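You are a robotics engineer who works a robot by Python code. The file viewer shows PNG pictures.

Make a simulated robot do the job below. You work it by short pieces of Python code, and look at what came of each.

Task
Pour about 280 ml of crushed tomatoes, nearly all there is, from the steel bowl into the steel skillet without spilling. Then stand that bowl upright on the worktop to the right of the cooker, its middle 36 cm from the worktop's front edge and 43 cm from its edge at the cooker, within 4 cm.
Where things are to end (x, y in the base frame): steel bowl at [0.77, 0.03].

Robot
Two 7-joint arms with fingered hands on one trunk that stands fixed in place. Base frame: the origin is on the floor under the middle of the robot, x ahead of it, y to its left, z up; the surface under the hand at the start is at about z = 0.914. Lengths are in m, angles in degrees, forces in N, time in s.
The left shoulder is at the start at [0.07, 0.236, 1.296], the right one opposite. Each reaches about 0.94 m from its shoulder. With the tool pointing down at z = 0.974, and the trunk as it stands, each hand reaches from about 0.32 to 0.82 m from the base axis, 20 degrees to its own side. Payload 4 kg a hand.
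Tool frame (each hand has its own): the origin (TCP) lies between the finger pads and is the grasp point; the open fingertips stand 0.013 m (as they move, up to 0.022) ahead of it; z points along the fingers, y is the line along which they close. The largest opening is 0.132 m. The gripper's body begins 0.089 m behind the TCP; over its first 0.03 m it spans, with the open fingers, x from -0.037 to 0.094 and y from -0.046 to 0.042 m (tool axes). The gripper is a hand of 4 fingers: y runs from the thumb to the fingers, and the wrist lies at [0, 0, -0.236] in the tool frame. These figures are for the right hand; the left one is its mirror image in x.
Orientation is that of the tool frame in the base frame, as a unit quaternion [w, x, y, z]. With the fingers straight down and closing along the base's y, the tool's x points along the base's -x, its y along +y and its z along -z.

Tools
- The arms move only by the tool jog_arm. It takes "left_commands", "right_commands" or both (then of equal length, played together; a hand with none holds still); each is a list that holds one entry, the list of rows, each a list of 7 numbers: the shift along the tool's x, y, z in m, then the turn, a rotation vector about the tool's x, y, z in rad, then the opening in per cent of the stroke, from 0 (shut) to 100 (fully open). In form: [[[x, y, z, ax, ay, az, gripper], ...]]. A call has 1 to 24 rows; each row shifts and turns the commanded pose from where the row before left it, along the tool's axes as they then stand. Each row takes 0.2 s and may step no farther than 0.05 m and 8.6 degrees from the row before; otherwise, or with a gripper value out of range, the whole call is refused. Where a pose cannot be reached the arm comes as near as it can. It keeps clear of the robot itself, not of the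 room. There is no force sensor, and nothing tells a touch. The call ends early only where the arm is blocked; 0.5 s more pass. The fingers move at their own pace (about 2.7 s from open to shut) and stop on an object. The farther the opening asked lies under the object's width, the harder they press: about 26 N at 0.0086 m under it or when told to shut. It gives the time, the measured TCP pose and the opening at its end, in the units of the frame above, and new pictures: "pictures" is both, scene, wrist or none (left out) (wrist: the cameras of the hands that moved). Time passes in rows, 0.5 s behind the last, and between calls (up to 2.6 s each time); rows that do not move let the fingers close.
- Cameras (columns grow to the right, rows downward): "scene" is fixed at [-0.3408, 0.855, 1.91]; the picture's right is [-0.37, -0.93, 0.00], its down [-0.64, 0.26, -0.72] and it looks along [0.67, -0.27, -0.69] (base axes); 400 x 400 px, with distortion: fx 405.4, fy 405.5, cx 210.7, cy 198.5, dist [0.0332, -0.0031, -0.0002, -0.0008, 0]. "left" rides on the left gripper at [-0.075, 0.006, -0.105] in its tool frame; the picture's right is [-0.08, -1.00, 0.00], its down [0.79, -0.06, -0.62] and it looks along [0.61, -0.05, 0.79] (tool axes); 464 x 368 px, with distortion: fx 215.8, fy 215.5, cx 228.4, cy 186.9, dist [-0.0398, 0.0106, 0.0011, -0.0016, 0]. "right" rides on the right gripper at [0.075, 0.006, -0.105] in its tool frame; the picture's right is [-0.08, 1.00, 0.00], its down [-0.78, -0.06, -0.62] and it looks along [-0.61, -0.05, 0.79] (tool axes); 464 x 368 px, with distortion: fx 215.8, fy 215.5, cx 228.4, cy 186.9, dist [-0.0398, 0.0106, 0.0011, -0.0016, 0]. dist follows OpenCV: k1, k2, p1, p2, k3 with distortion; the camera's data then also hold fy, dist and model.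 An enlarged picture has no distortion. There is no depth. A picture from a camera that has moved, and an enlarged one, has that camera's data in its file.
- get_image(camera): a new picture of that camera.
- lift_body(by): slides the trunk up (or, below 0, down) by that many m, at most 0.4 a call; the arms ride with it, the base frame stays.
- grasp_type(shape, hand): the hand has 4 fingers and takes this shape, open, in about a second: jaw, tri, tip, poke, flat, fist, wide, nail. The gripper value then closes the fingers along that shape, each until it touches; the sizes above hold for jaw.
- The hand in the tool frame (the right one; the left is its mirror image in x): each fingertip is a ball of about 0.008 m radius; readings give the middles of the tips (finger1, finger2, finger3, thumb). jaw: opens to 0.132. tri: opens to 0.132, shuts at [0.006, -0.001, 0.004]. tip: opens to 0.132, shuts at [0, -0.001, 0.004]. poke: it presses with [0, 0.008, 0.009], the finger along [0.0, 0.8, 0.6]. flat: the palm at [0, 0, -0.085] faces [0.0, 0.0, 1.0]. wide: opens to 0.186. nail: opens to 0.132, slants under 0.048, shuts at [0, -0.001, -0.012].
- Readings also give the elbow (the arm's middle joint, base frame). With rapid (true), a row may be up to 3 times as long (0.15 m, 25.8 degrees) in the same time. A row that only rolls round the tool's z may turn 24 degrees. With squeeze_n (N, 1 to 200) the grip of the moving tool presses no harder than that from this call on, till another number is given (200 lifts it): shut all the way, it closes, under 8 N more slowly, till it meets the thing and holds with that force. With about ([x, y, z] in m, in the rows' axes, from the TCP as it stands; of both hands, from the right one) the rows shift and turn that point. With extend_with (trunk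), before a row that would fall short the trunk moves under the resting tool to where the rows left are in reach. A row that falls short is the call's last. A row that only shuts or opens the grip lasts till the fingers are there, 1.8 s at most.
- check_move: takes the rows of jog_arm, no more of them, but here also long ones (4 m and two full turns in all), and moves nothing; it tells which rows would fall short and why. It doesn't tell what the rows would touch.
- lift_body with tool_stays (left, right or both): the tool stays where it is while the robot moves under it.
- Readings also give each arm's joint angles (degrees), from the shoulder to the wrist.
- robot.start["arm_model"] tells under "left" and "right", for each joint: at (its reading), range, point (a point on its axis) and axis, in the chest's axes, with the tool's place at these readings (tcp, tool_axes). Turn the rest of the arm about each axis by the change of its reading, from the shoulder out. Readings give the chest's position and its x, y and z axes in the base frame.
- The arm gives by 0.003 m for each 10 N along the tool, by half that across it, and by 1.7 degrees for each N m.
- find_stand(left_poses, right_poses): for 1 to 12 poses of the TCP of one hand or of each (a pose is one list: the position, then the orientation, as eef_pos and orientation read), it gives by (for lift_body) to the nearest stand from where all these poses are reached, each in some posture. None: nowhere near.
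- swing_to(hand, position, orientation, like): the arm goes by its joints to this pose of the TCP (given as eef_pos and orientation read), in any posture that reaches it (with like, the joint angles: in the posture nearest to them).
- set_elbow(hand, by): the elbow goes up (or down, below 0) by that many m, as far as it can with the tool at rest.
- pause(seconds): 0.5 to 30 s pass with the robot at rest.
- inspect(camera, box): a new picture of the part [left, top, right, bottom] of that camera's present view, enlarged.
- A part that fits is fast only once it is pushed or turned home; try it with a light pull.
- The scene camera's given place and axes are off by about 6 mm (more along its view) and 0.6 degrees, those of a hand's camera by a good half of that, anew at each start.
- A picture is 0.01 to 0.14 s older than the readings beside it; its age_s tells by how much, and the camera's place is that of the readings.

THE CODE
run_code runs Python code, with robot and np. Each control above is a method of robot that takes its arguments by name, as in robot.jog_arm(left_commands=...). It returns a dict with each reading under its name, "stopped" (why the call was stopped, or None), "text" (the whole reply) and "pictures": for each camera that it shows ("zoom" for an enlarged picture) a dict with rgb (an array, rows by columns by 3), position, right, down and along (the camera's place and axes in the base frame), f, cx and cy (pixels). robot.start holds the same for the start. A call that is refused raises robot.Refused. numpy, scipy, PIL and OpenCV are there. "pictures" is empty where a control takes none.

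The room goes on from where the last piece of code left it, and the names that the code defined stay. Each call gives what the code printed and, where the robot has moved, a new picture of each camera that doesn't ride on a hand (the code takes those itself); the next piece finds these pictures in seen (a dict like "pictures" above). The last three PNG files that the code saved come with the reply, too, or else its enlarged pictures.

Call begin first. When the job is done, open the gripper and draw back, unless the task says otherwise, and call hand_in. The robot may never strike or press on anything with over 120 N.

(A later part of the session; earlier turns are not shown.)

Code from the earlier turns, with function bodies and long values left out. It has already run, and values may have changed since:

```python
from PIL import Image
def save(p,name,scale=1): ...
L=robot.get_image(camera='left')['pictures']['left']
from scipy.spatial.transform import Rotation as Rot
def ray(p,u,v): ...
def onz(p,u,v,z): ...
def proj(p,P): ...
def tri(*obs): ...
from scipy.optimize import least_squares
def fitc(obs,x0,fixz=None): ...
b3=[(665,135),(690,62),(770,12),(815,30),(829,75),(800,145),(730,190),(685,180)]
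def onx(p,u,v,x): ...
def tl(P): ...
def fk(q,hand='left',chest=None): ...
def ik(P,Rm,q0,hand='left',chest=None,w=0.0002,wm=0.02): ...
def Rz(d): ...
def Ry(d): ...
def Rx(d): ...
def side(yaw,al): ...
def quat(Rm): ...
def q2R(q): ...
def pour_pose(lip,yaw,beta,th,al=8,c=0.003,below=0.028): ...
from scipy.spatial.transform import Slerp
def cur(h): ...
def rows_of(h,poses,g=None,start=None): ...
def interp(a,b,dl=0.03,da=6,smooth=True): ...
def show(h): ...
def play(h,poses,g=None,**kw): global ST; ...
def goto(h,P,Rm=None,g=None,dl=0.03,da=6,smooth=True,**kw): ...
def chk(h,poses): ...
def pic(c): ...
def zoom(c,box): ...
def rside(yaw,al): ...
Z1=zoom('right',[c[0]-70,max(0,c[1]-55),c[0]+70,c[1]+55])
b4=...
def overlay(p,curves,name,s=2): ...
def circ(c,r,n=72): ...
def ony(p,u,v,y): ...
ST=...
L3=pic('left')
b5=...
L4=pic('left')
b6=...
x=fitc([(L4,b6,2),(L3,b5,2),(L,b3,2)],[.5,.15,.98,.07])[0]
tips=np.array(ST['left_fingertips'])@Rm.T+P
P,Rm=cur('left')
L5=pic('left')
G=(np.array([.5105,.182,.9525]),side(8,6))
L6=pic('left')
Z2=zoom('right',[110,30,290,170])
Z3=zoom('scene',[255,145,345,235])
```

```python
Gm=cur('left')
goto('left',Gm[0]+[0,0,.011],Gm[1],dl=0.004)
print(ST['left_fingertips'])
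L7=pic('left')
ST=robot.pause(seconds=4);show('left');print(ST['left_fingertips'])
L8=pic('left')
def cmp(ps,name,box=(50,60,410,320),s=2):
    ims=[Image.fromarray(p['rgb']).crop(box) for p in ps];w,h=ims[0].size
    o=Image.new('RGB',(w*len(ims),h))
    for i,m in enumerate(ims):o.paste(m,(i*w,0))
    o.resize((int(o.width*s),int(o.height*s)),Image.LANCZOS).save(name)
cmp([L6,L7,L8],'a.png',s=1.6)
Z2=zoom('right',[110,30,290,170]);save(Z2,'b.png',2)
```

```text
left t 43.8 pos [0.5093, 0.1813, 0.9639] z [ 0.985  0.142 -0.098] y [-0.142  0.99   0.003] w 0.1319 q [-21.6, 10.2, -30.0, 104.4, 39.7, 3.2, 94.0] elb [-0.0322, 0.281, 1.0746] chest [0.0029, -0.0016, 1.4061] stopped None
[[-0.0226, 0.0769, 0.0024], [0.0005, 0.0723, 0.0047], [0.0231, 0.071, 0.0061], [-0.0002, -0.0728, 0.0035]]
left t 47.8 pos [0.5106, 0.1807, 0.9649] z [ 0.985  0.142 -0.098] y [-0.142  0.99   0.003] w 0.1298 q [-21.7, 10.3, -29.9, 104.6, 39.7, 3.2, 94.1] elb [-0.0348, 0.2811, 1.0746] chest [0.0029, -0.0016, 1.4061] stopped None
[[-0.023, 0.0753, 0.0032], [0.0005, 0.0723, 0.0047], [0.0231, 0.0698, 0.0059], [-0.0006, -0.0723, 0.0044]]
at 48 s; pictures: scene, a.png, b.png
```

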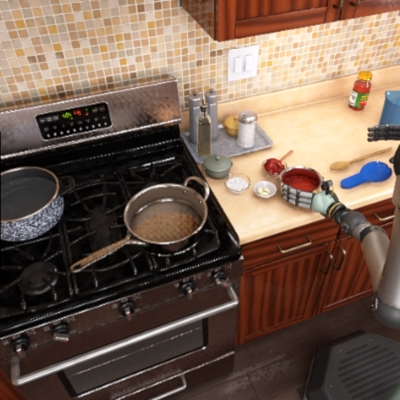

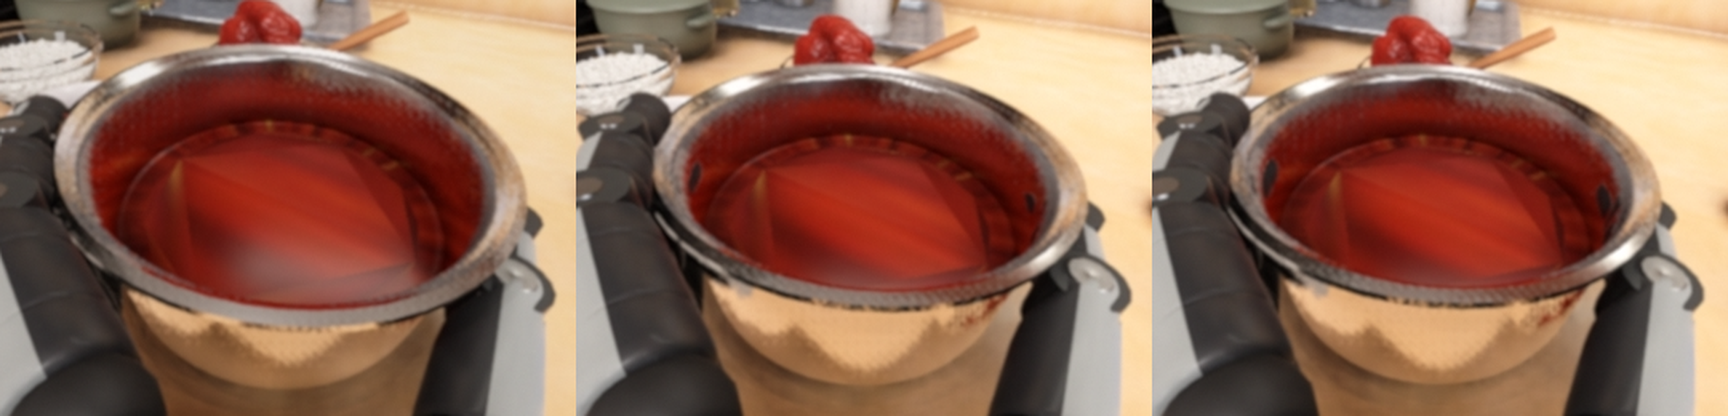

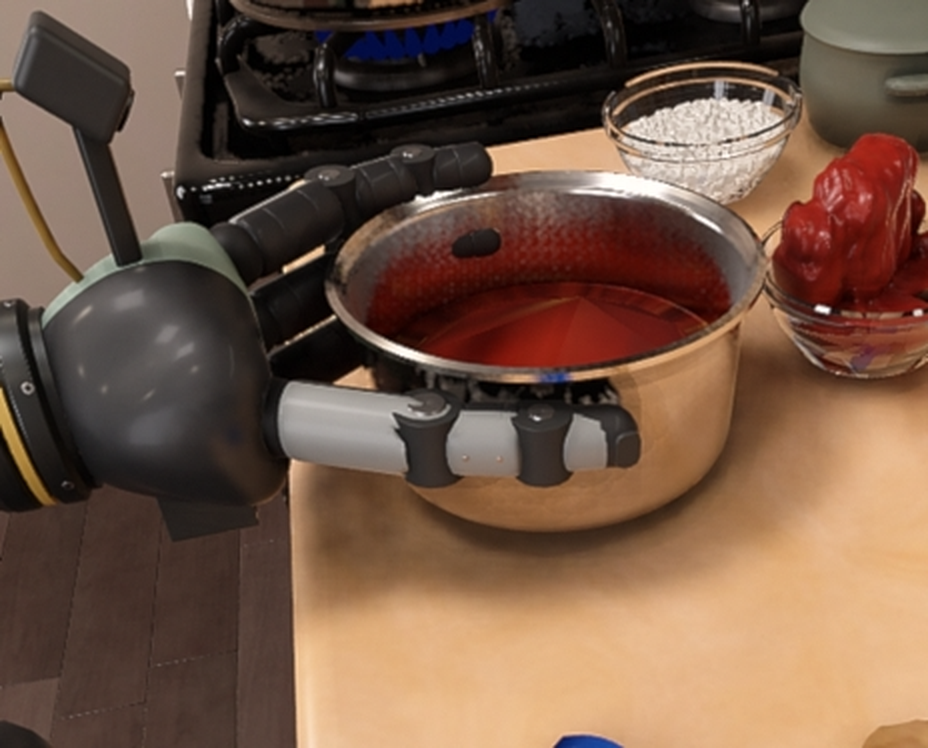

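```python
def fit3(obs,x0,r=0.0718):
    def res(x):
        n=np.array([x[3],x[4],1.]);n/=np.linalg.norm(n);out=[]
        for p,pts,s in obs:
            for u,v in pts:
                o,d=ray(p,(u+.5)/s-.5,(v+.5)/s-.5);t=((x[:3]-o)@n)/(d@n);out.append(np.linalg.norm(o+t*d-x[:3])-r)
        return np.array(out)
    o=least_squares(res,x0);n=np.array([o.x[3],o.x[4],1.]);return o.x[:3],n/np.linalg.norm(n),np.std(o.fun)
save(L8,'a.png',2)
c8=[(324,285),(345,243),(400,206),(480,180),(570,171),(660,183),(730,213),(767,262),(745,312),(670,355),(570,381),(470,378),(390,355),(343,322)]
print(fit3([(Z2,c8,2)],[.515,.18,.985,0,0]))
c6=[(313,312),(335,258),(400,212),(480,185),(570,174),(660,186),(720,215),(749,270),(725,320),(650,368),(560,397),(470,402),(385,385),(335,352)]
print('before (same camera)',fit3([(Z1,b4,2)],[.515,.18,.985,0,0]))
Z3=zoom('scene',[255,145,345,235]);save(Z3,'c.png',2)
```

```text
(array([0.518, 0.182, 0.986]), array([0.053, 0.002, 0.999]), np.float64(0.0006122263381718234))
before (same camera) (array([0.511, 0.182, 0.985]), array([-0.004, -0.   ,  1.   ]), np.float64(0.0004955784658853505))
at 48 s; pictures: a.png, c.png
```

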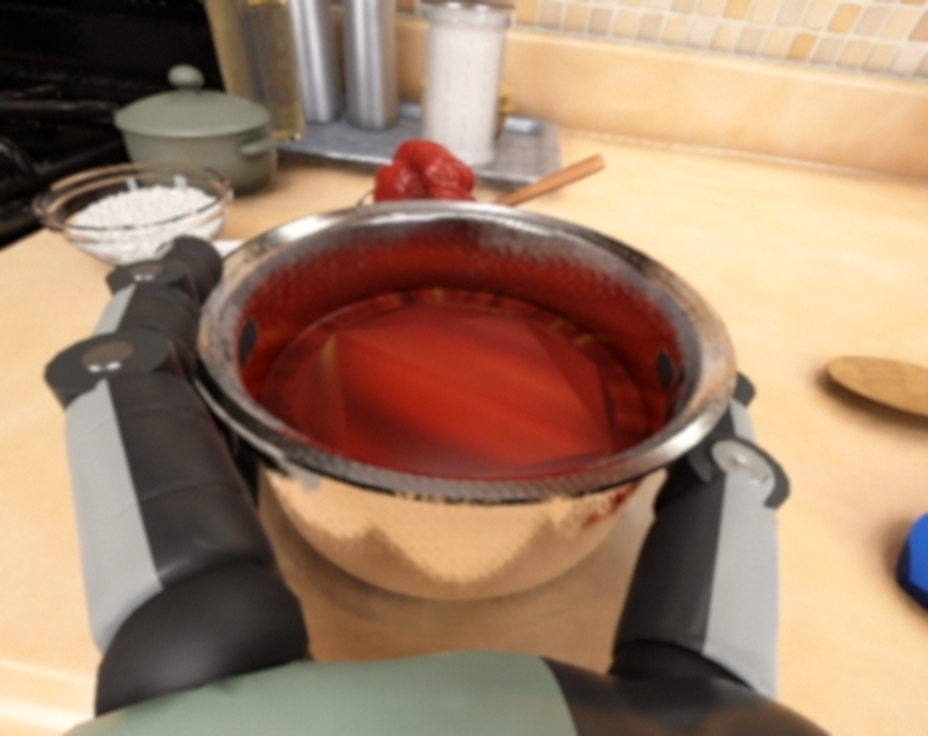

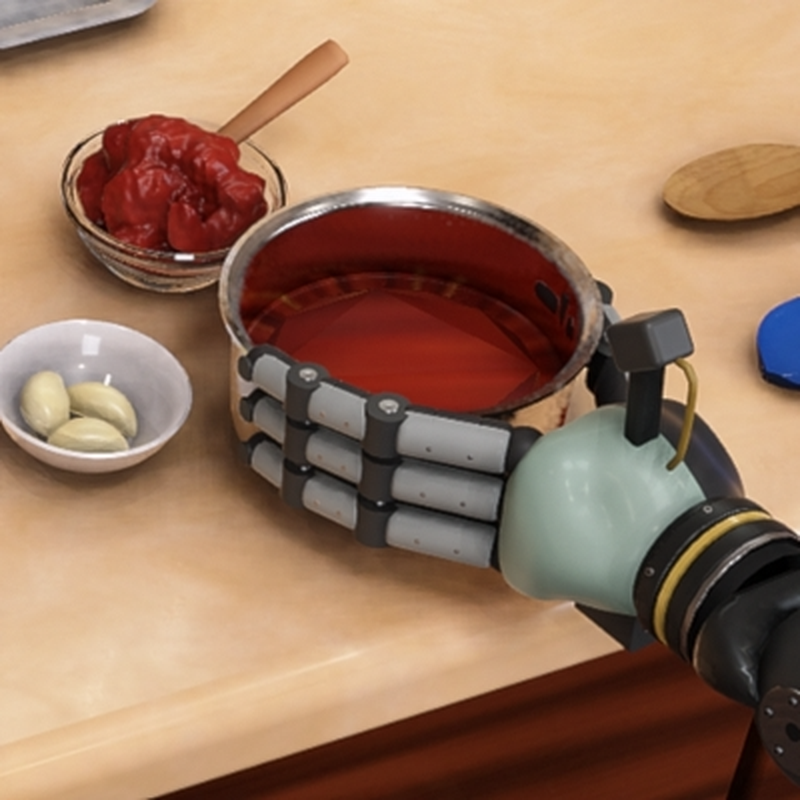

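```python
Gm=cur('left')
goto('left',Gm[0]+[0,0,.010],Gm[1],dl=0.003)
print(ST['left_fingertips'])
L9=pic('left')
ST=robot.pause(seconds=4);show('left');print(ST['left_fingertips'])
L10=pic('left')
cmp([L8,L9,L10],'a.png',s=1.6)
Z2=zoom('right',[110,30,290,170]);save(Z2,'b.png',2)
```

```text
left t 49.1 pos [0.5096, 0.1807, 0.9737] z [ 0.985  0.142 -0.1  ] y [-0.142  0.99   0.003] w 0.1323 q [-22.1, 10.5, -29.9, 106.5, 39.7, 1.9, 93.0] elb [-0.0332, 0.281, 1.0736] chest [0.003, -0.0016, 1.4061] stopped None
[[-0.0233, 0.0773, 0.0028], [0.0005, 0.0723, 0.0047], [0.0231, 0.0698, 0.0059], [-0.0006, -0.0723, 0.0044]]
left t 53.1 pos [0.5097, 0.1808, 0.9738] z [ 0.985  0.139 -0.098] y [-0.14   0.99   0.003] w 0.1284 q [-22.1, 10.5, -29.9, 106.5, 39.7, 2.0, 93.0] elb [-0.0332, 0.281, 1.0736] chest [0.003, -0.0016, 1.4061] stopped None
[[-0.0229, 0.0732, 0.0048], [-0.0001, 0.0702, 0.0053], [0.0231, 0.0675, 0.0073], [-0.0002, -0.0736, 0.0039]]
at 53 s; pictures: scene, a.png, b.png
```

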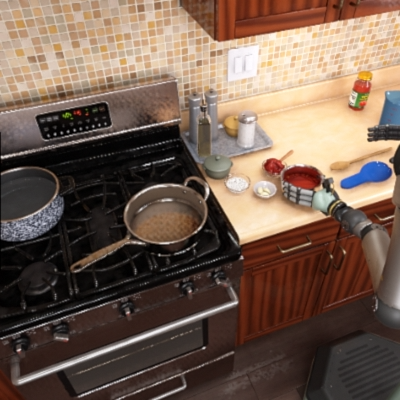

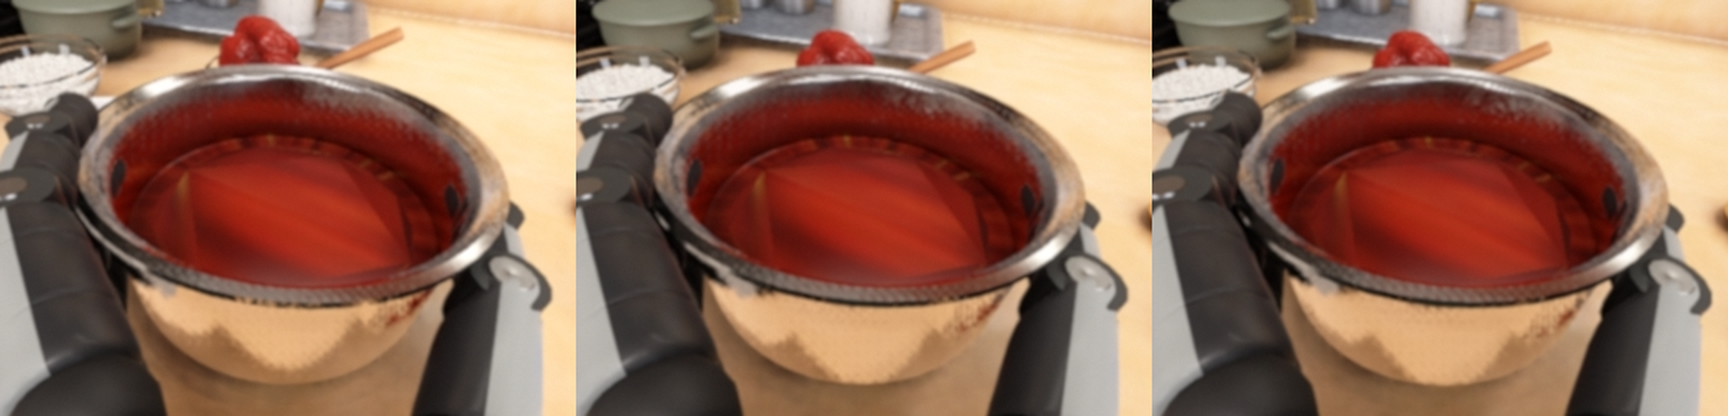

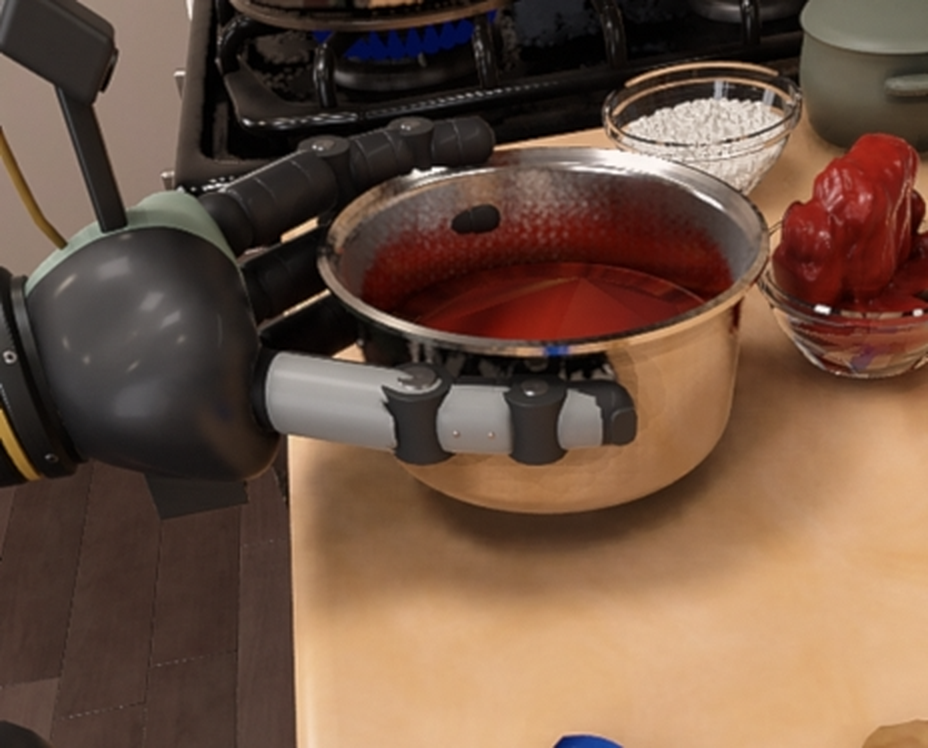

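```python
ps=[L10]
for i in range(2):
    ST=robot.pause(seconds=10);print(ST['t'],ST['left_grip_width'],ST['left_fingertips'],ST['left_eef_pos'])
    ps.append(pic('left'))
cmp(ps,'a.png',s=1.6)
Z2=zoom('right',[110,30,290,170]);save(Z2,'b.png',2)
```

```text
63.1 0.1292 [[-0.0229, 0.0732, 0.0048], [-0.0001, 0.0702, 0.0053], [0.0231, 0.0675, 0.0073], [-0.0002, -0.0736, 0.0039]] [0.5097, 0.1808, 0.9738]
73.1 0.1291 [[-0.0233, 0.074, 0.0038], [0.0, 0.0715, 0.0064], [0.0232, 0.0685, 0.0062], [-0.0001, -0.0733, 0.0037]] [0.5097, 0.1808, 0.9738]
at 73 s; pictures: scene, a.png, b.png
```

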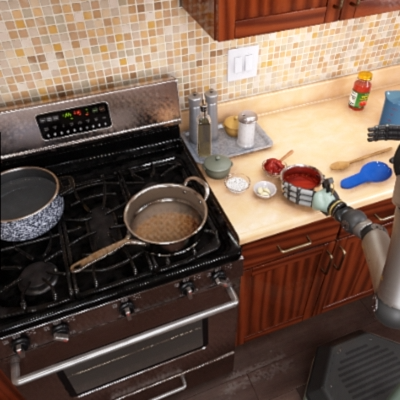

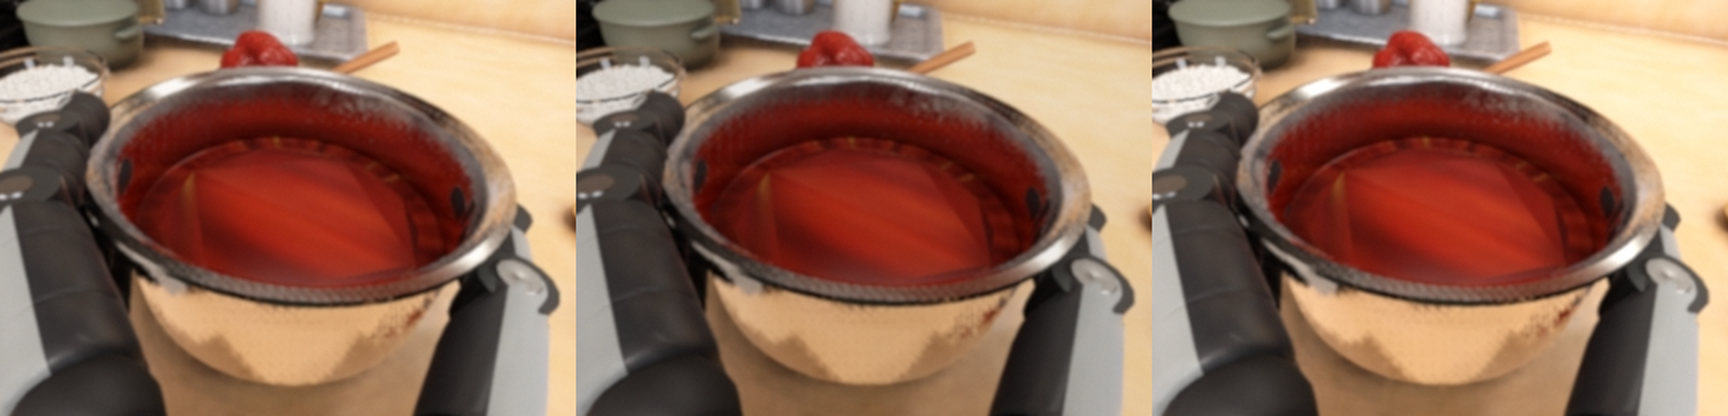

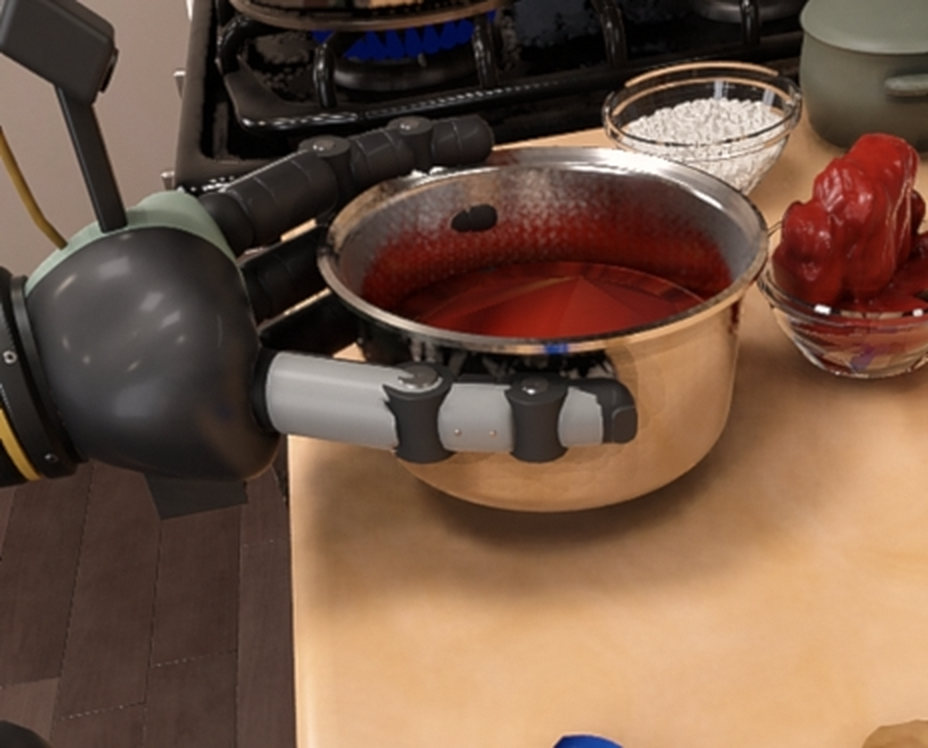

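```python
Lh=ps[-1]
c9=[(316,258),(338,217),(395,184),(480,158),(570,147),(660,158),(730,188),(767,240),(745,288),(670,328),(570,352),(470,349),(385,325),(335,293)]
c,n,e=fit3([(Z2,c9,2)],[.515,.18,.995,0,0]);print(c,n,e)
c=c+np.array([.001,0,-.0045])
overlay(Lh,[circ([0,0,0],.0718)@Rot.align_vectors([n],[[0,0,1]])[0].as_matrix().T+c],'a.png')
P,Rm=cur('left');Bc=Rm.T@(c-P);Bn=Rm.T@n;print('in tool',Bc,Bn)
```

```text
[0.518 0.182 0.995] [0.054 0.01  0.999] 0.0010514298251816459
in tool [-0.017 -0.     0.008] [-0.999  0.005 -0.043]
at 73 s; pictures: a.png
```

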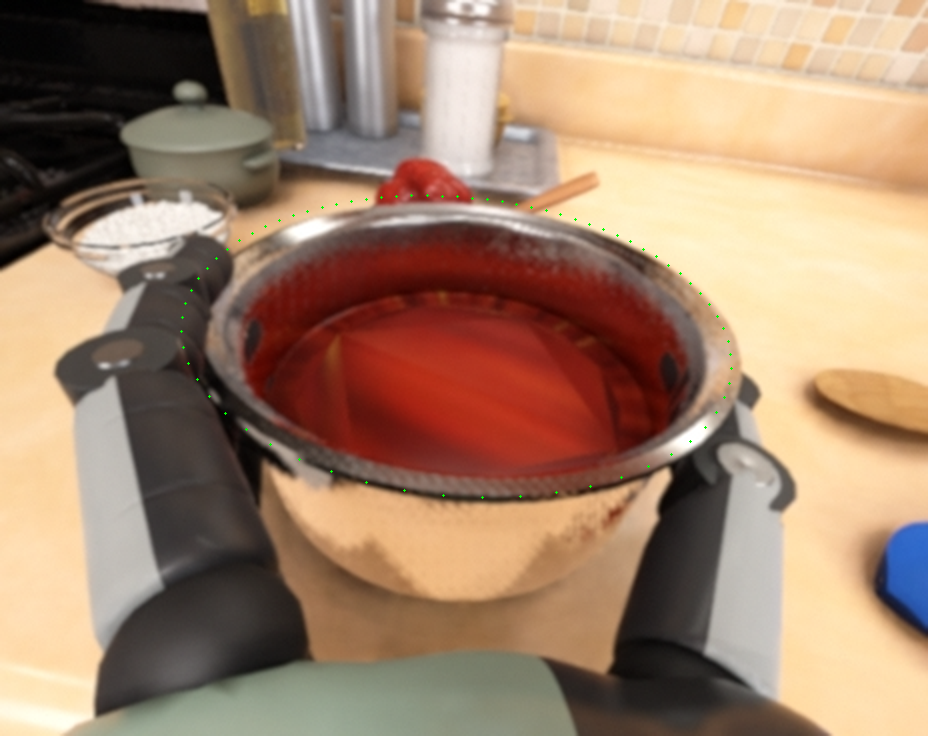

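```python
Bc=np.array([-.015,-.003,.008]);AL=2.5
def bowl_pose(C,yaw,beta=-50,th=0):
    "tool pose for rim centre C"
    phi=np.radians(yaw+beta); d=np.array([np.cos(phi),np.sin(phi),0]); ax=np.cross([0,0,1],d)
    Rt=Rot.from_rotvec(ax*np.radians(th)).as_matrix();Rm=Rt@side(yaw,AL)
    return np.array(C)-Rm@Bc,Rm
def lip_pose(lip,yaw,beta,th):
    phi=np.radians(yaw+beta); d=np.array([np.cos(phi),np.sin(phi),0]); t=np.radians(th)
    C=np.array(lip)-0.0718*(d*np.cos(t)-np.array([0,0,np.sin(t)]))
    return bowl_pose(C,yaw,beta,th)
goto('left',*bowl_pose([.51,.178,1.012],8),dl=0.006,da=2)
La=pic('left')
goto('left',*bowl_pose([.51,.178,1.012],8,-50,18),dl=0.006,da=2.5)
ST=robot.pause(seconds=3);print(ST['left_fingertips'])
Lb=pic('left');Z2=zoom('right',[110,20,290,160]);save(Z2,'b.png',2)
goto('left',*bowl_pose([.51,.178,1.012],8),dl=0.006,da=2.5)
Lc=pic('left');print(ST['left_fingertips'])
cmp([La,Lb,Lc],'a.png',s=1.6)
```

```text
left t 74.8 pos [0.5003, 0.1808, 0.9975] z [ 0.989  0.142 -0.048] y [-0.142  0.99   0.002] w 0.1291 q [-23.7, 10.9, -30.6, 109.6, 40.5, 4.2, 91.5] elb [-0.0446, 0.2858, 1.0823] chest [0.0029, -0.0015, 1.4061] stopped None
left t 77.3 pos [0.4986, 0.1822, 1.001] z [ 0.956  0.173 -0.236] y [-0.116  0.964  0.238] w 0.1286 q [-23.1, 11.0, -32.3, 117.6, 44.7, -12.8, 71.6] elb [-0.0414, 0.2822, 1.0803] chest [0.0029, -0.0016, 1.4058] stopped None
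[[-0.0232, 0.0729, 0.0049], [0.0, 0.0715, 0.0064], [0.0232, 0.0685, 0.0062], [-0.0001, -0.0733, 0.0037]]
left t 82.7 pos [0.5003, 0.1807, 0.997] z [ 0.99   0.135 -0.041] y [-0.136  0.991 -0.006] w 0.1248 q [-23.6, 11.5, -30.7, 109.4, 40.4, 4.6, 92.6] elb [-0.045, 0.2869, 1.0788] chest [0.0029, -0.0016, 1.4058] stopped None
[[-0.0232, 0.0729, 0.0049], [-0.0006, 0.0706, 0.0054], [0.0234, 0.0691, 0.0054], [-0.0001, -0.0719, 0.0039]]
at 83 s; pictures: scene, b.png, a.png
```

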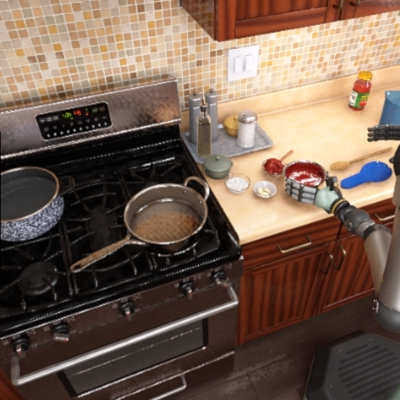

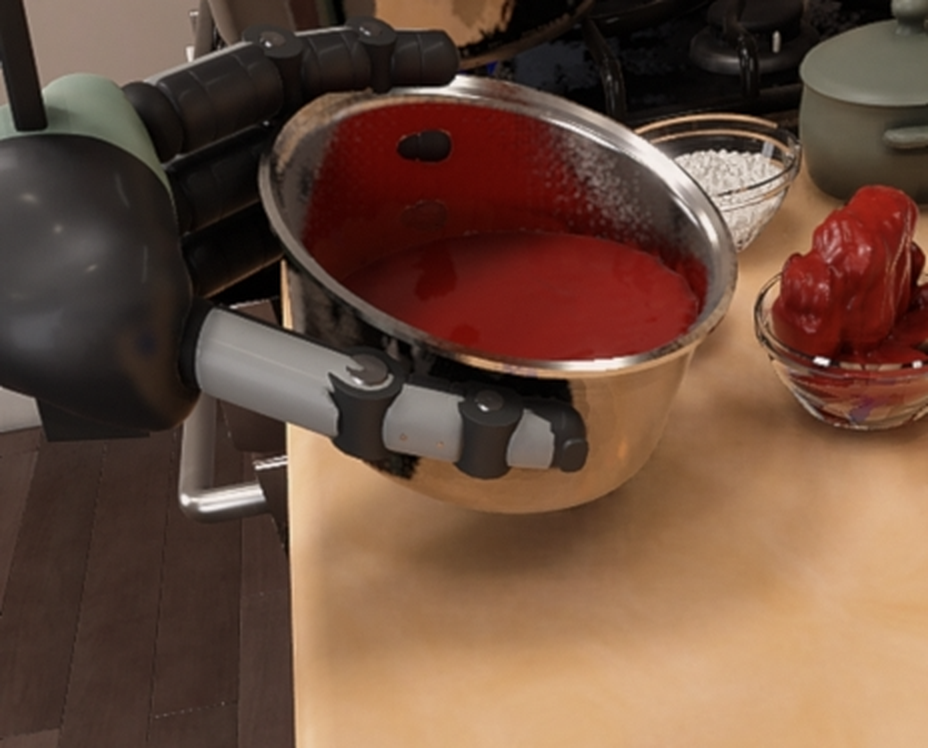

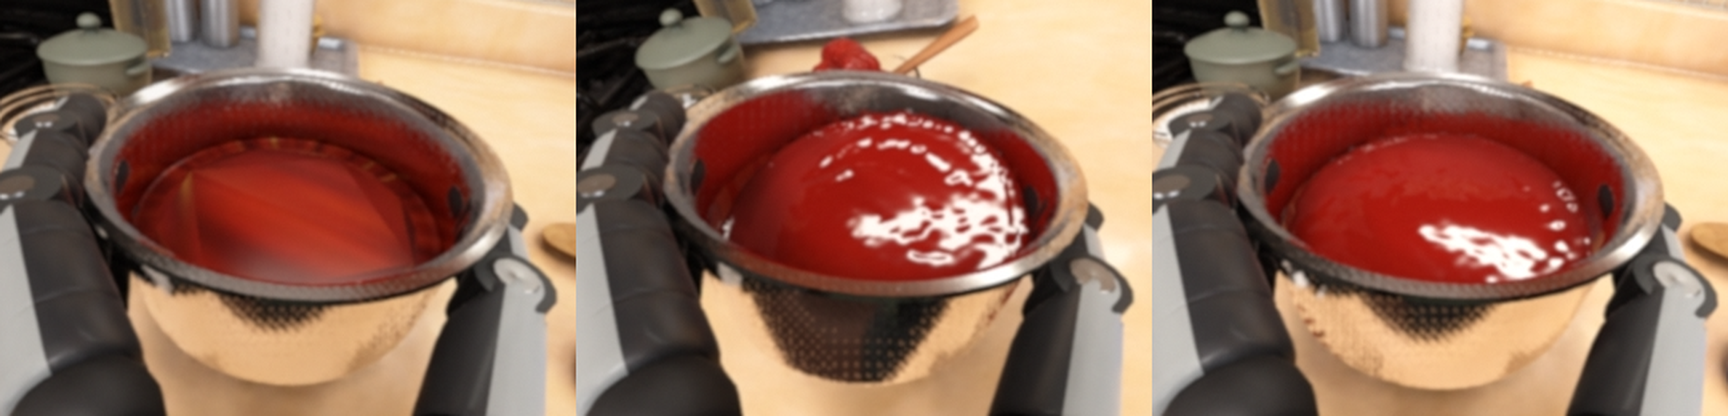

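```python
SK=np.array([.508,.665]);SZ=1.02
ex=np.array([1.,0,0])
RB=Rot.align_vectors([Bn],[[0,0,1]])[0].as_matrix()
bowlpts=np.vstack([circ([0,0,z],r_,36) for z,r_ in ((0,.072),(-.01,.066),(-.03,.065),(-.055,.064),(-.067,.056),(-.067,.03))])@RB.T+Bc
hp=[]
for y,z in ((.032,-.09),(.045,-.07),(.059,-.053),(.071,-.021),(.074,.005)):
    for x_,sy in ((-.023,1),(0,1),(.023,1),(0,-1)):
        for d in np.vstack([np.eye(3),-np.eye(3)]): hp.append(np.array([x_,sy*y,z])+.012*d)
for z in np.arange(-.085,-.30,-.02): hp+=list(circ([0,0,z],.05,12))
hp+=[[x_,y,z] for x_ in(-.1,-.06) for y in(-.02,.03) for z in(-.13,-.09)]
hp=np.array(hp)
skp=np.vstack([circ([*SK,SZ],.128,90),circ([*SK,SZ],.116,90),circ([*SK,SZ-.025],.116,90),np.linspace([.46,.785,1.025],[.385,.96,1.055],20),np.linspace([.50,.51,1.05],[.60,.54,1.05],10),np.linspace([.50,.54,1.02],[.50,.51,1.05],4),np.linspace([.59,.57,1.02],[.60,.54,1.05],4)])
from scipy.spatial import cKDTree
KT=cKDTree(skp)
def clear(P,Rm):
    b=bowlpts@Rm.T+P;h=hp@Rm.T+P
    return round(KT.query(b)[0].min(),3),round(b[:,2].min(),3),round(KT.query(h)[0].min(),3),round(h[:,2].min(),3)
YAW,BETA=17,-52
dphi=np.array([np.cos(np.radians(YAW+BETA)),np.sin(np.radians(YAW+BETA))])
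def pour(th):
    h=np.interp(th,[0,15,30,45,60,90,125],[1.125,1.10,1.068,1.048,1.038,1.035,1.04])
    o=np.interp(th,[0,30,60,90,125],[.0,-.005,-.012,-.012,.0])
    return lip_pose([*(SK+o*dphi),h],YAW,BETA,th)
q=np.array([-30,30,40,100,-10,0,130.]);ch=ST['chest position']
for th in (0,15,25,30,35,45,60,75,90,105,120):
    P,Rm=pour(th);q,e=ik(P,Rm,q,chest=ch);print(th,P,clear(P,Rm),q.round(0),round(e,3))
seq=[bowl_pose([.51,.18,1.11],8),bowl_pose([.485,.42,1.135],12)]+[pour(t) for t in (0,15,30,45,60,75,90,105,120,90,60,30,0)]
chk('left',seq);
```

```text
0 [0.44  0.707 1.11 ] (np.float64(0.038), np.float64(1.058), np.float64(0.05), np.float64(1.064)) [-25.  24.  55.  95. -29.   8. 124.] 0.0
15 [0.437 0.709 1.106] (np.float64(0.036), np.float64(1.04), np.float64(0.063), np.float64(1.076)) [-23.  24.  59.  99. -38.  -5. 114.] 0.0
25 [0.438 0.708 1.099] (np.float64(0.027), np.float64(1.025), np.float64(0.062), np.float64(1.062)) [-20.  24.  60. 101. -43. -14. 107.] 0.0
30 [0.439 0.707 1.095] (np.float64(0.023), np.float64(1.018), np.float64(0.056), np.float64(1.054)) [-19.  24.  60. 102. -45. -19. 103.] 0.0
35 [0.44  0.707 1.095] (np.float64(0.022), np.float64(1.016), np.float64(0.053), np.float64(1.05)) [-18.  24.  60. 103. -46. -24. 101.] 0.0
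45 [0.444 0.704 1.094] (np.float64(0.02), np.float64(1.012), np.float64(0.048), np.float64(1.042)) [-17.  26.  58. 106. -46. -34.  96.] 0.0
60 [0.452 0.698 1.1  ] (np.float64(0.024), np.float64(1.017), np.float64(0.049), np.float64(1.038)) [-15.  29.  53. 109. -46. -48.  91.] 0.0
75 [0.467 0.688 1.109] (np.float64(0.036), np.float64(1.03), np.float64(0.054), np.float64(1.041)) [-11.  34.  44. 111. -44. -64.  84.] 0.0
90 [0.483 0.676 1.114] (np.float64(0.048), np.float64(1.035), np.float64(0.057), np.float64(1.044)) [ -9.  42.  32. 110. -39. -76.  81.] 0.0
105 [0.505 0.661 1.118] (np.float64(0.069), np.float64(1.037), np.float64(0.063), np.float64(1.049)) [ -1.  49.  15. 106. -35. -88.  77.] 0.0
120 [0.526 0.646 1.115] (np.float64(0.072), np.float64(1.039), np.float64(0.047), np.float64(1.054)) [ 12.  54.  -6.  99. -31. -97.  73.] 0.0
left hand would fall short: row 11, 12 (row 11: joint 1, 7 at its end (1 is at the shoulder); short by 0.019 m and 10.0 degrees; another posture of the arm reaches the last pose; with extend_with the robot looks for a place from which the rows are in reach)
left fingertips at the last pose, as now bent (base frame): [[0.425, 0.776, 1.135], [0.425, 0.774, 1.112], [0.425, 0.772, 1.089], [0.466, 0.637, 1.111]]
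at 83 s; pictures: scene
```

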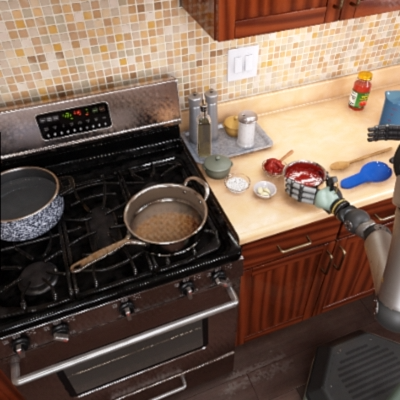

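```python
def setp(y,b):
    global YAW,BETA,dphi
    YAW,BETA=y,b;dphi=np.array([np.cos(np.radians(y+b)),np.sin(np.radians(y+b))])
for y,b in ((22,-60),(25,-55),(30,-55),(22,-55),(17,-60),(28,-60),(35,-58)):
    setp(y,b)
    seq=[bowl_pose([.51,.18,1.11],8),bowl_pose([.485,.42,1.135],12)]+[pour(t) for t in (0,15,30,45,60,75,90,100,110,115,120,125,130,90,60,30,0)]
    c=robot.check_move(left_commands=[rows_of('left',seq)]);print(y,b,c['text'].split('\n')[0][:170])
```

```text
22 -60 every row is in reach
25 -55 every row is in reach
30 -55 every row is in reach
22 -55 every row is in reach
17 -60 every row is in reach
28 -60 every row is in reach
35 -58 every row is in reach
at 83 s; pictures: scene
```

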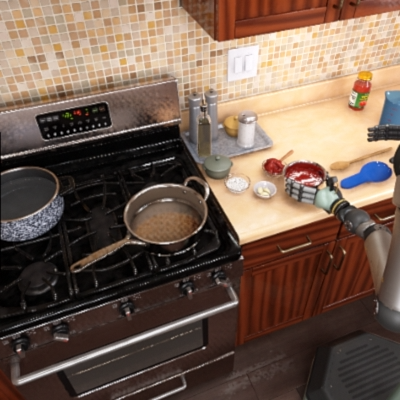

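```python
setp(25,-55)
p0=pour(0);p0h=(p0[0]+[0,0,.025],p0[1])
seq=[bowl_pose([.51,.18,1.11],8),bowl_pose([.49,.42,1.15],15),p0h]
c=chk('left',seq+[pour(t) for t in (0,30,60,90,110,125)])
from scipy.interpolate import CubicSpline,PchipInterpolator
def spline(h,wps,n):
    wps=[cur(h)]+list(wps);Ps=np.array([w[0] for w in wps],float)
    d=np.r_[0,np.cumsum(np.linalg.norm(np.diff(Ps,axis=0),axis=1))];d/=d[-1]
    f=PchipInterpolator(d,Ps);sl=Slerp(d,Rot.from_matrix([w[1] for w in wps]))
    s=np.arange(1,n+1)/n;s=np.clip(3*s**2-2*s**3,0,1)
    return [(f(x),sl(x).as_matrix()) for x in s]
if c['text'].startswith('every'):
    goto('left',*seq[0],dl=0.015)
    Ld=pic('left')
    play('left',spline('left',[bowl_pose([.50,.30,1.14],11)]+seq[1:],24))
    Le=pic('left');print(ST['left_fingertips'])
    cmp([Lc,Ld,Le],'a.png',s=1.6)
    overlay(Le,[circ([*SK,SZ],.127)],'b.png')
```

```text
every row is in reach
left fingertips at the last pose, as now bent (base frame): [[0.603, 0.657, 1.147], [0.585, 0.665, 1.16], [0.567, 0.673, 1.172], [0.485, 0.627, 1.064]]
left t 85.7 pos [0.5009, 0.1791, 1.0956] z [ 0.989  0.142 -0.046] y [-0.142  0.99   0.005] w 0.1248 q [-24.4, 11.4, -31.8, 126.8, 42.1, -7.7, 80.2] elb [-0.049, 0.2882, 1.0821] chest [0.0029, -0.0017, 1.4059] stopped None
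left t 91.7 pos [0.4392, 0.7023, 1.1345] z [ 0.907  0.418 -0.042] y [-0.419  0.908  0.002] w 0.1244 q [-47.9, 39.2, 37.6, 106.0, 10.9, -2.1, 143.8] elb [-0.1018, 0.4724, 1.2142] chest [0.0026, 0.0022, 1.4058] stopped None
[[-0.0232, 0.0729, 0.0049], [-0.0006, 0.0706, 0.0054], [0.0234, 0.0691, 0.0054], [-0.0001, -0.0719, 0.0039]]
at 92 s; pictures: scene, a.png, b.png
```

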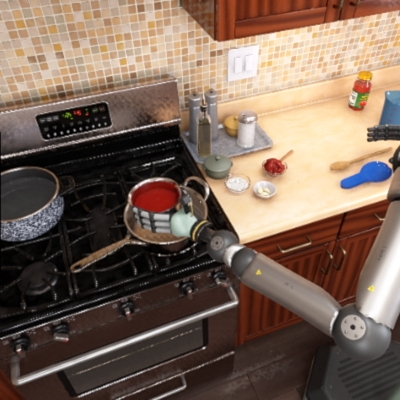

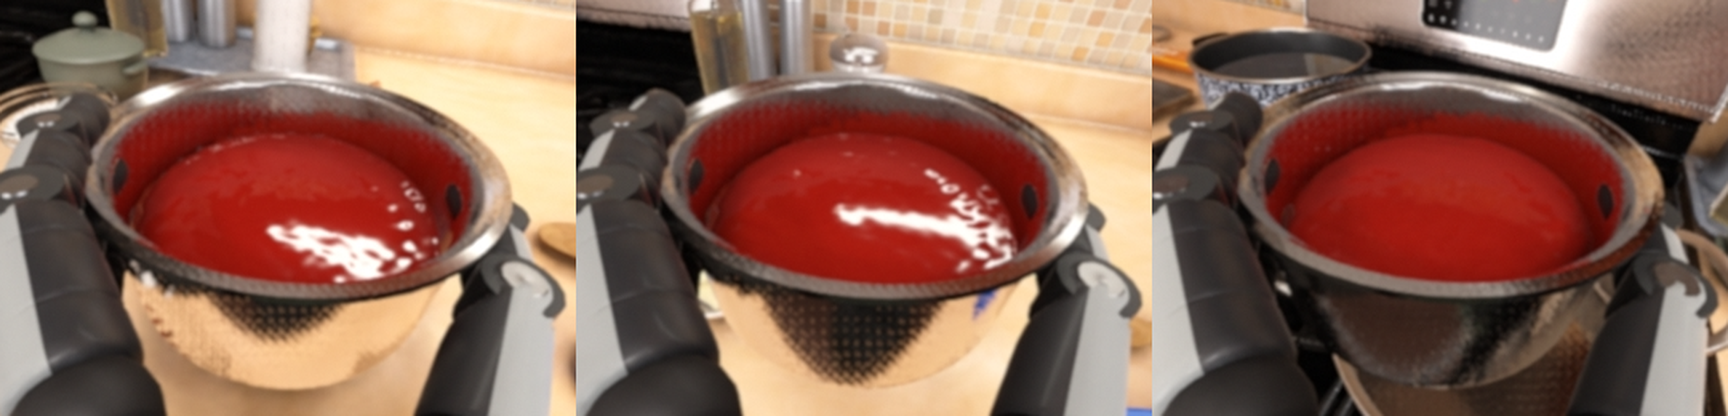

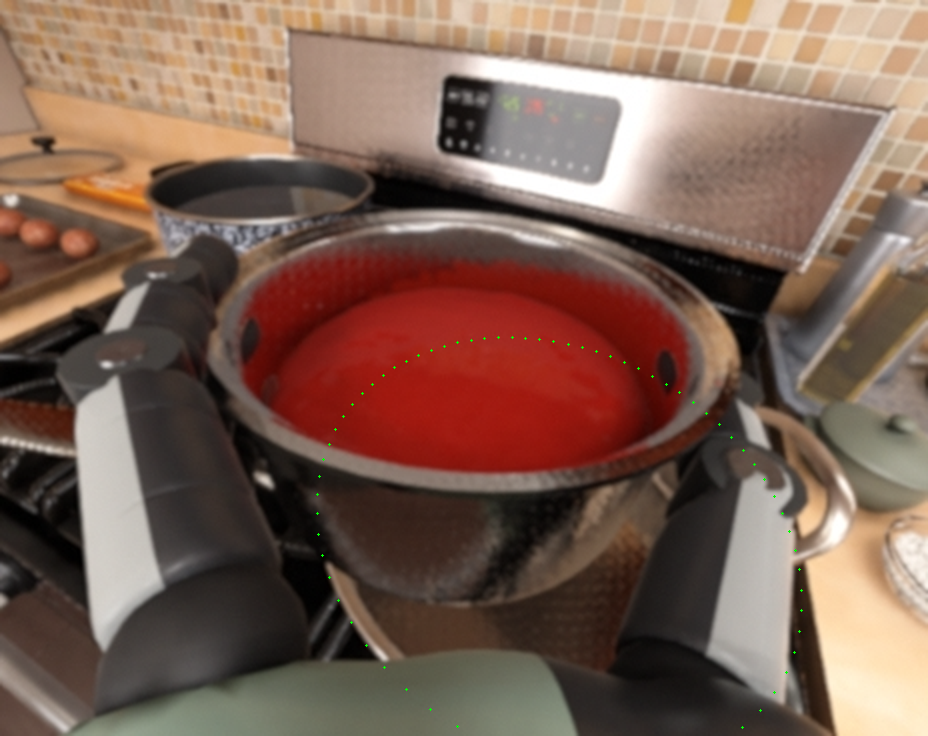

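```python
seq=[([.50,-.05,1.15],rside(80,8)),([.58,.27,1.14],rside(85,3))]
c=chk('right',seq)
if c['text'].startswith('every'):
    play('right',spline('right',seq,18))
show('left')
c=chk('left',[pour(t) for t in (0,15,30,45,60,75,90,105,115,125)])
goto('left',*pour(0),dl=0.01)
play('left',[pour(t) for t in (1,3,6,9,12,15,18,21,23,25)])
R3=pic('right');overlay(R3,[circ([*SK,SZ],.127)],'a.png')
cc=proj(R3,[*SK,1.05])[0];BOX=[cc[0]-85,cc[1]-70,cc[0]+75,cc[1]+55]
Z4=zoom('right',BOX);overlay(Z4,[circ([*SK,SZ],.127)],'b.png')
save(pic('left'),'c.png',2)
```

```text
every row is in reach
right fingertips at the last pose, as now bent (base frame): [[0.654, 0.268, 1.164], [0.654, 0.267, 1.141], [0.654, 0.266, 1.118], [0.505, 0.279, 1.141]]
right t 96.5 pos [0.5794, 0.2699, 1.1397] z [ 0.085  0.995 -0.053] y [ 0.996 -0.085  0.001] w 0.1321 q [59.0, 10.2, -82.9, 71.8, -7.6, 22.4, 146.5] elb [0.3693, -0.2649, 1.2303] chest [0.003, 0.004, 1.4048] stopped None
left t 96.5 pos [0.439, 0.7026, 1.134] z [ 0.907  0.42  -0.045] y [-0.42   0.908  0.001] w 0.1244 q [-48.1, 39.0, 37.7, 106.4, 11.0, -2.2, 143.6] elb [-0.1047, 0.4707, 1.218] chest [0.003, 0.004, 1.4048] stopped None
every row is in reach
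left fingertips at the last pose, as now bent (base frame): [[0.602, 0.657, 1.147], [0.584, 0.665, 1.159], [0.566, 0.673, 1.172], [0.485, 0.627, 1.064]]
left t 97.7 pos [0.4357, 0.6988, 1.1113] z [ 0.908  0.417 -0.043] y [-0.417  0.909  0.001] w 0.1244 q [-46.1, 37.6, 34.8, 104.2, 12.2, 0.1, 141.7] elb [-0.1027, 0.4617, 1.2053] chest [0.0029, 0.004, 1.4048] stopped None
left t 100.2 pos [0.4348, 0.7017, 1.0992] z [ 0.838  0.466 -0.284] y [-0.366  0.865  0.343] w 0.1244 q [-50.5, 41.7, 40.3, 109.9, 1.0, -17.6, 128.2] elb [-0.1063, 0.4825, 1.2309] chest [0.0031, 0.0042, 1.4053] stopped None
at 101 s; pictures: scene, a.png, b.png, c.png
```

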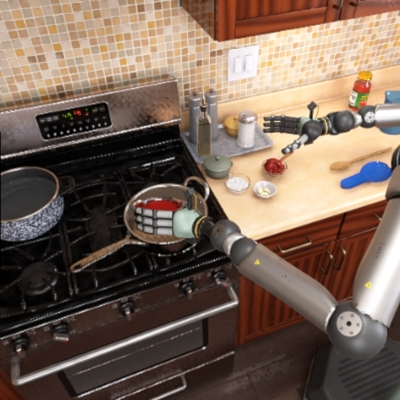

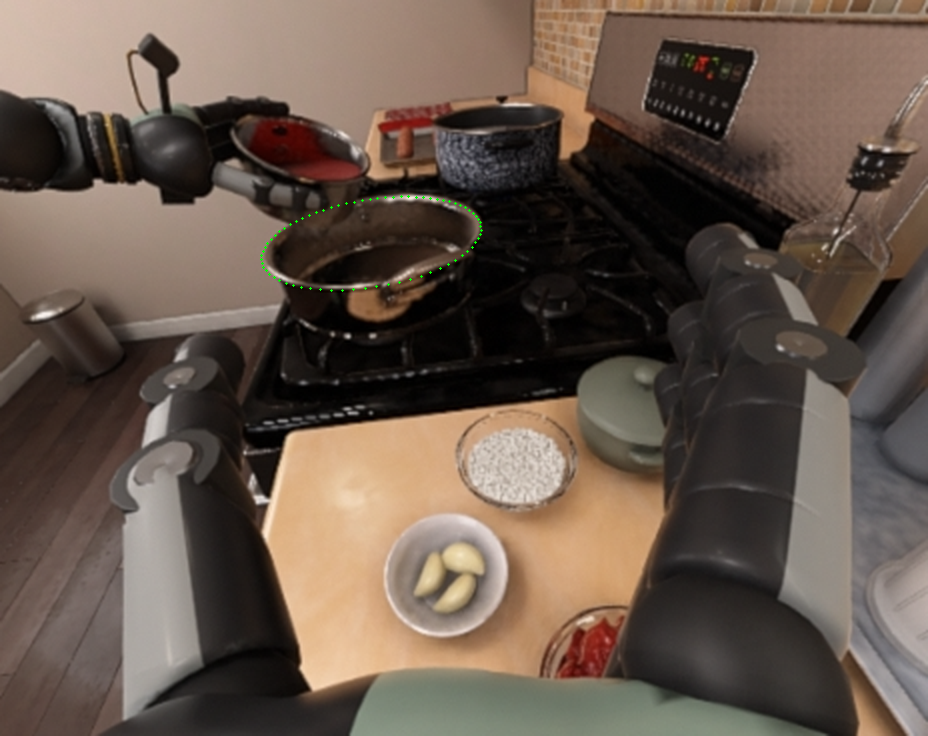

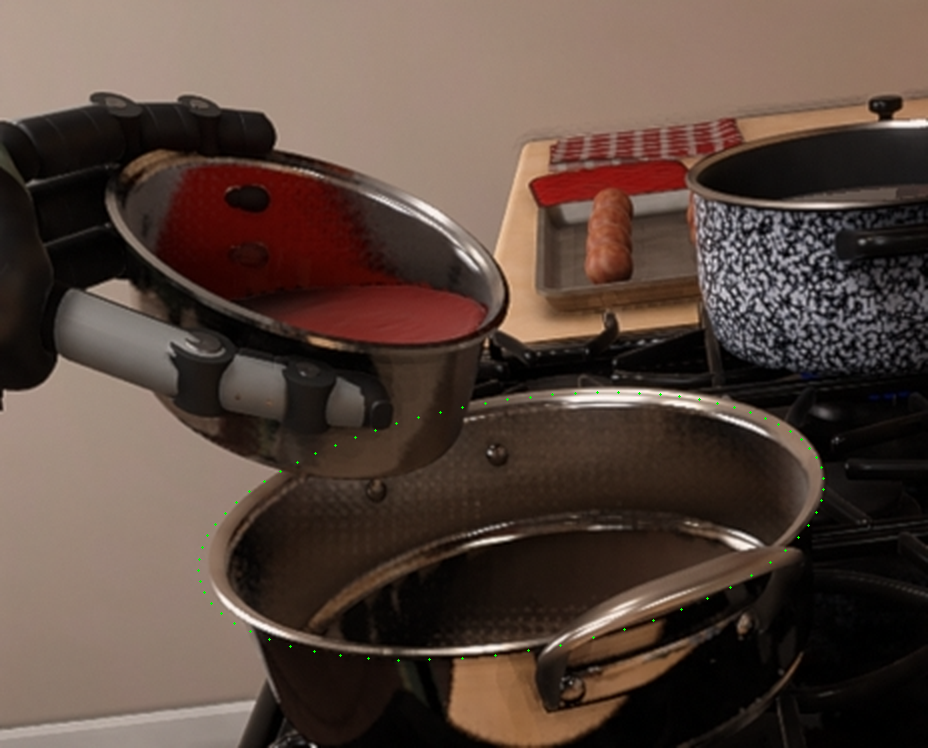

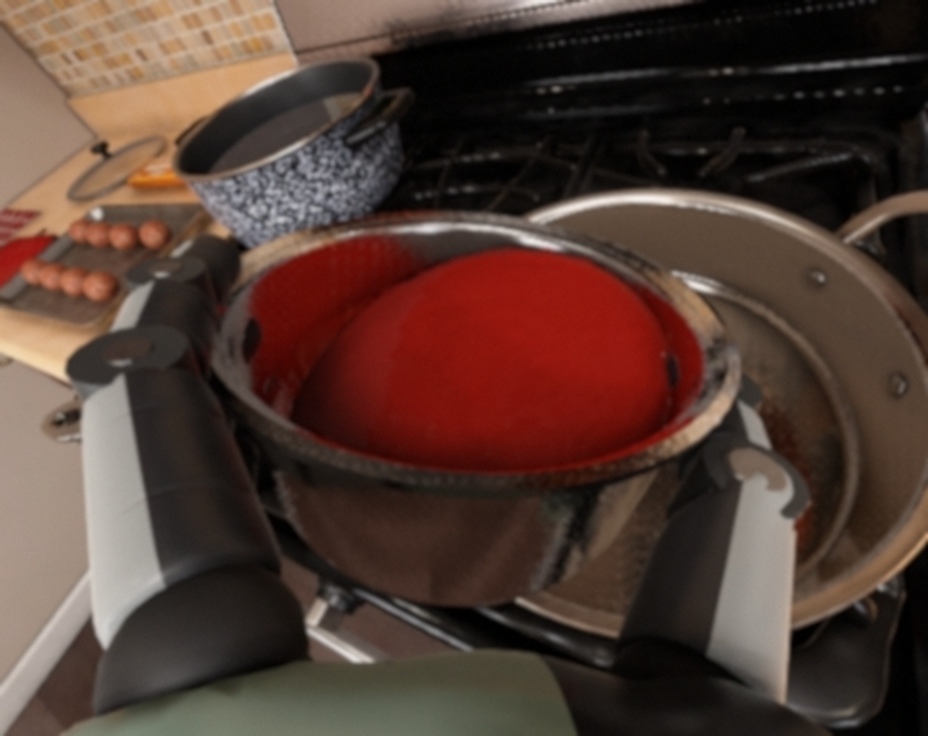

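```python
play('left',[pour(t) for t in np.linspace(26,48,16)])
Z4=zoom('right',BOX);save(Z4,'b.png',2)
save(pic('left'),'c.png',2);print(ST['left_fingertips'])
```

```text
left t 106.4 pos [0.4438, 0.697, 1.0932] z [ 0.717  0.53  -0.453] y [-0.187  0.772  0.607] w 0.1244 q [-46.9, 45.8, 42.3, 113.6, -11.8, -36.6, 116.3] elb [-0.08, 0.4994, 1.2343] chest [0.004, 0.0038, 1.4059] stopped None
[[-0.0234, 0.0723, 0.0059], [0.0001, 0.0703, 0.005], [0.0234, 0.0691, 0.0054], [-0.0004, -0.0725, 0.0035]]
at 107 s; pictures: scene, b.png, c.png
```

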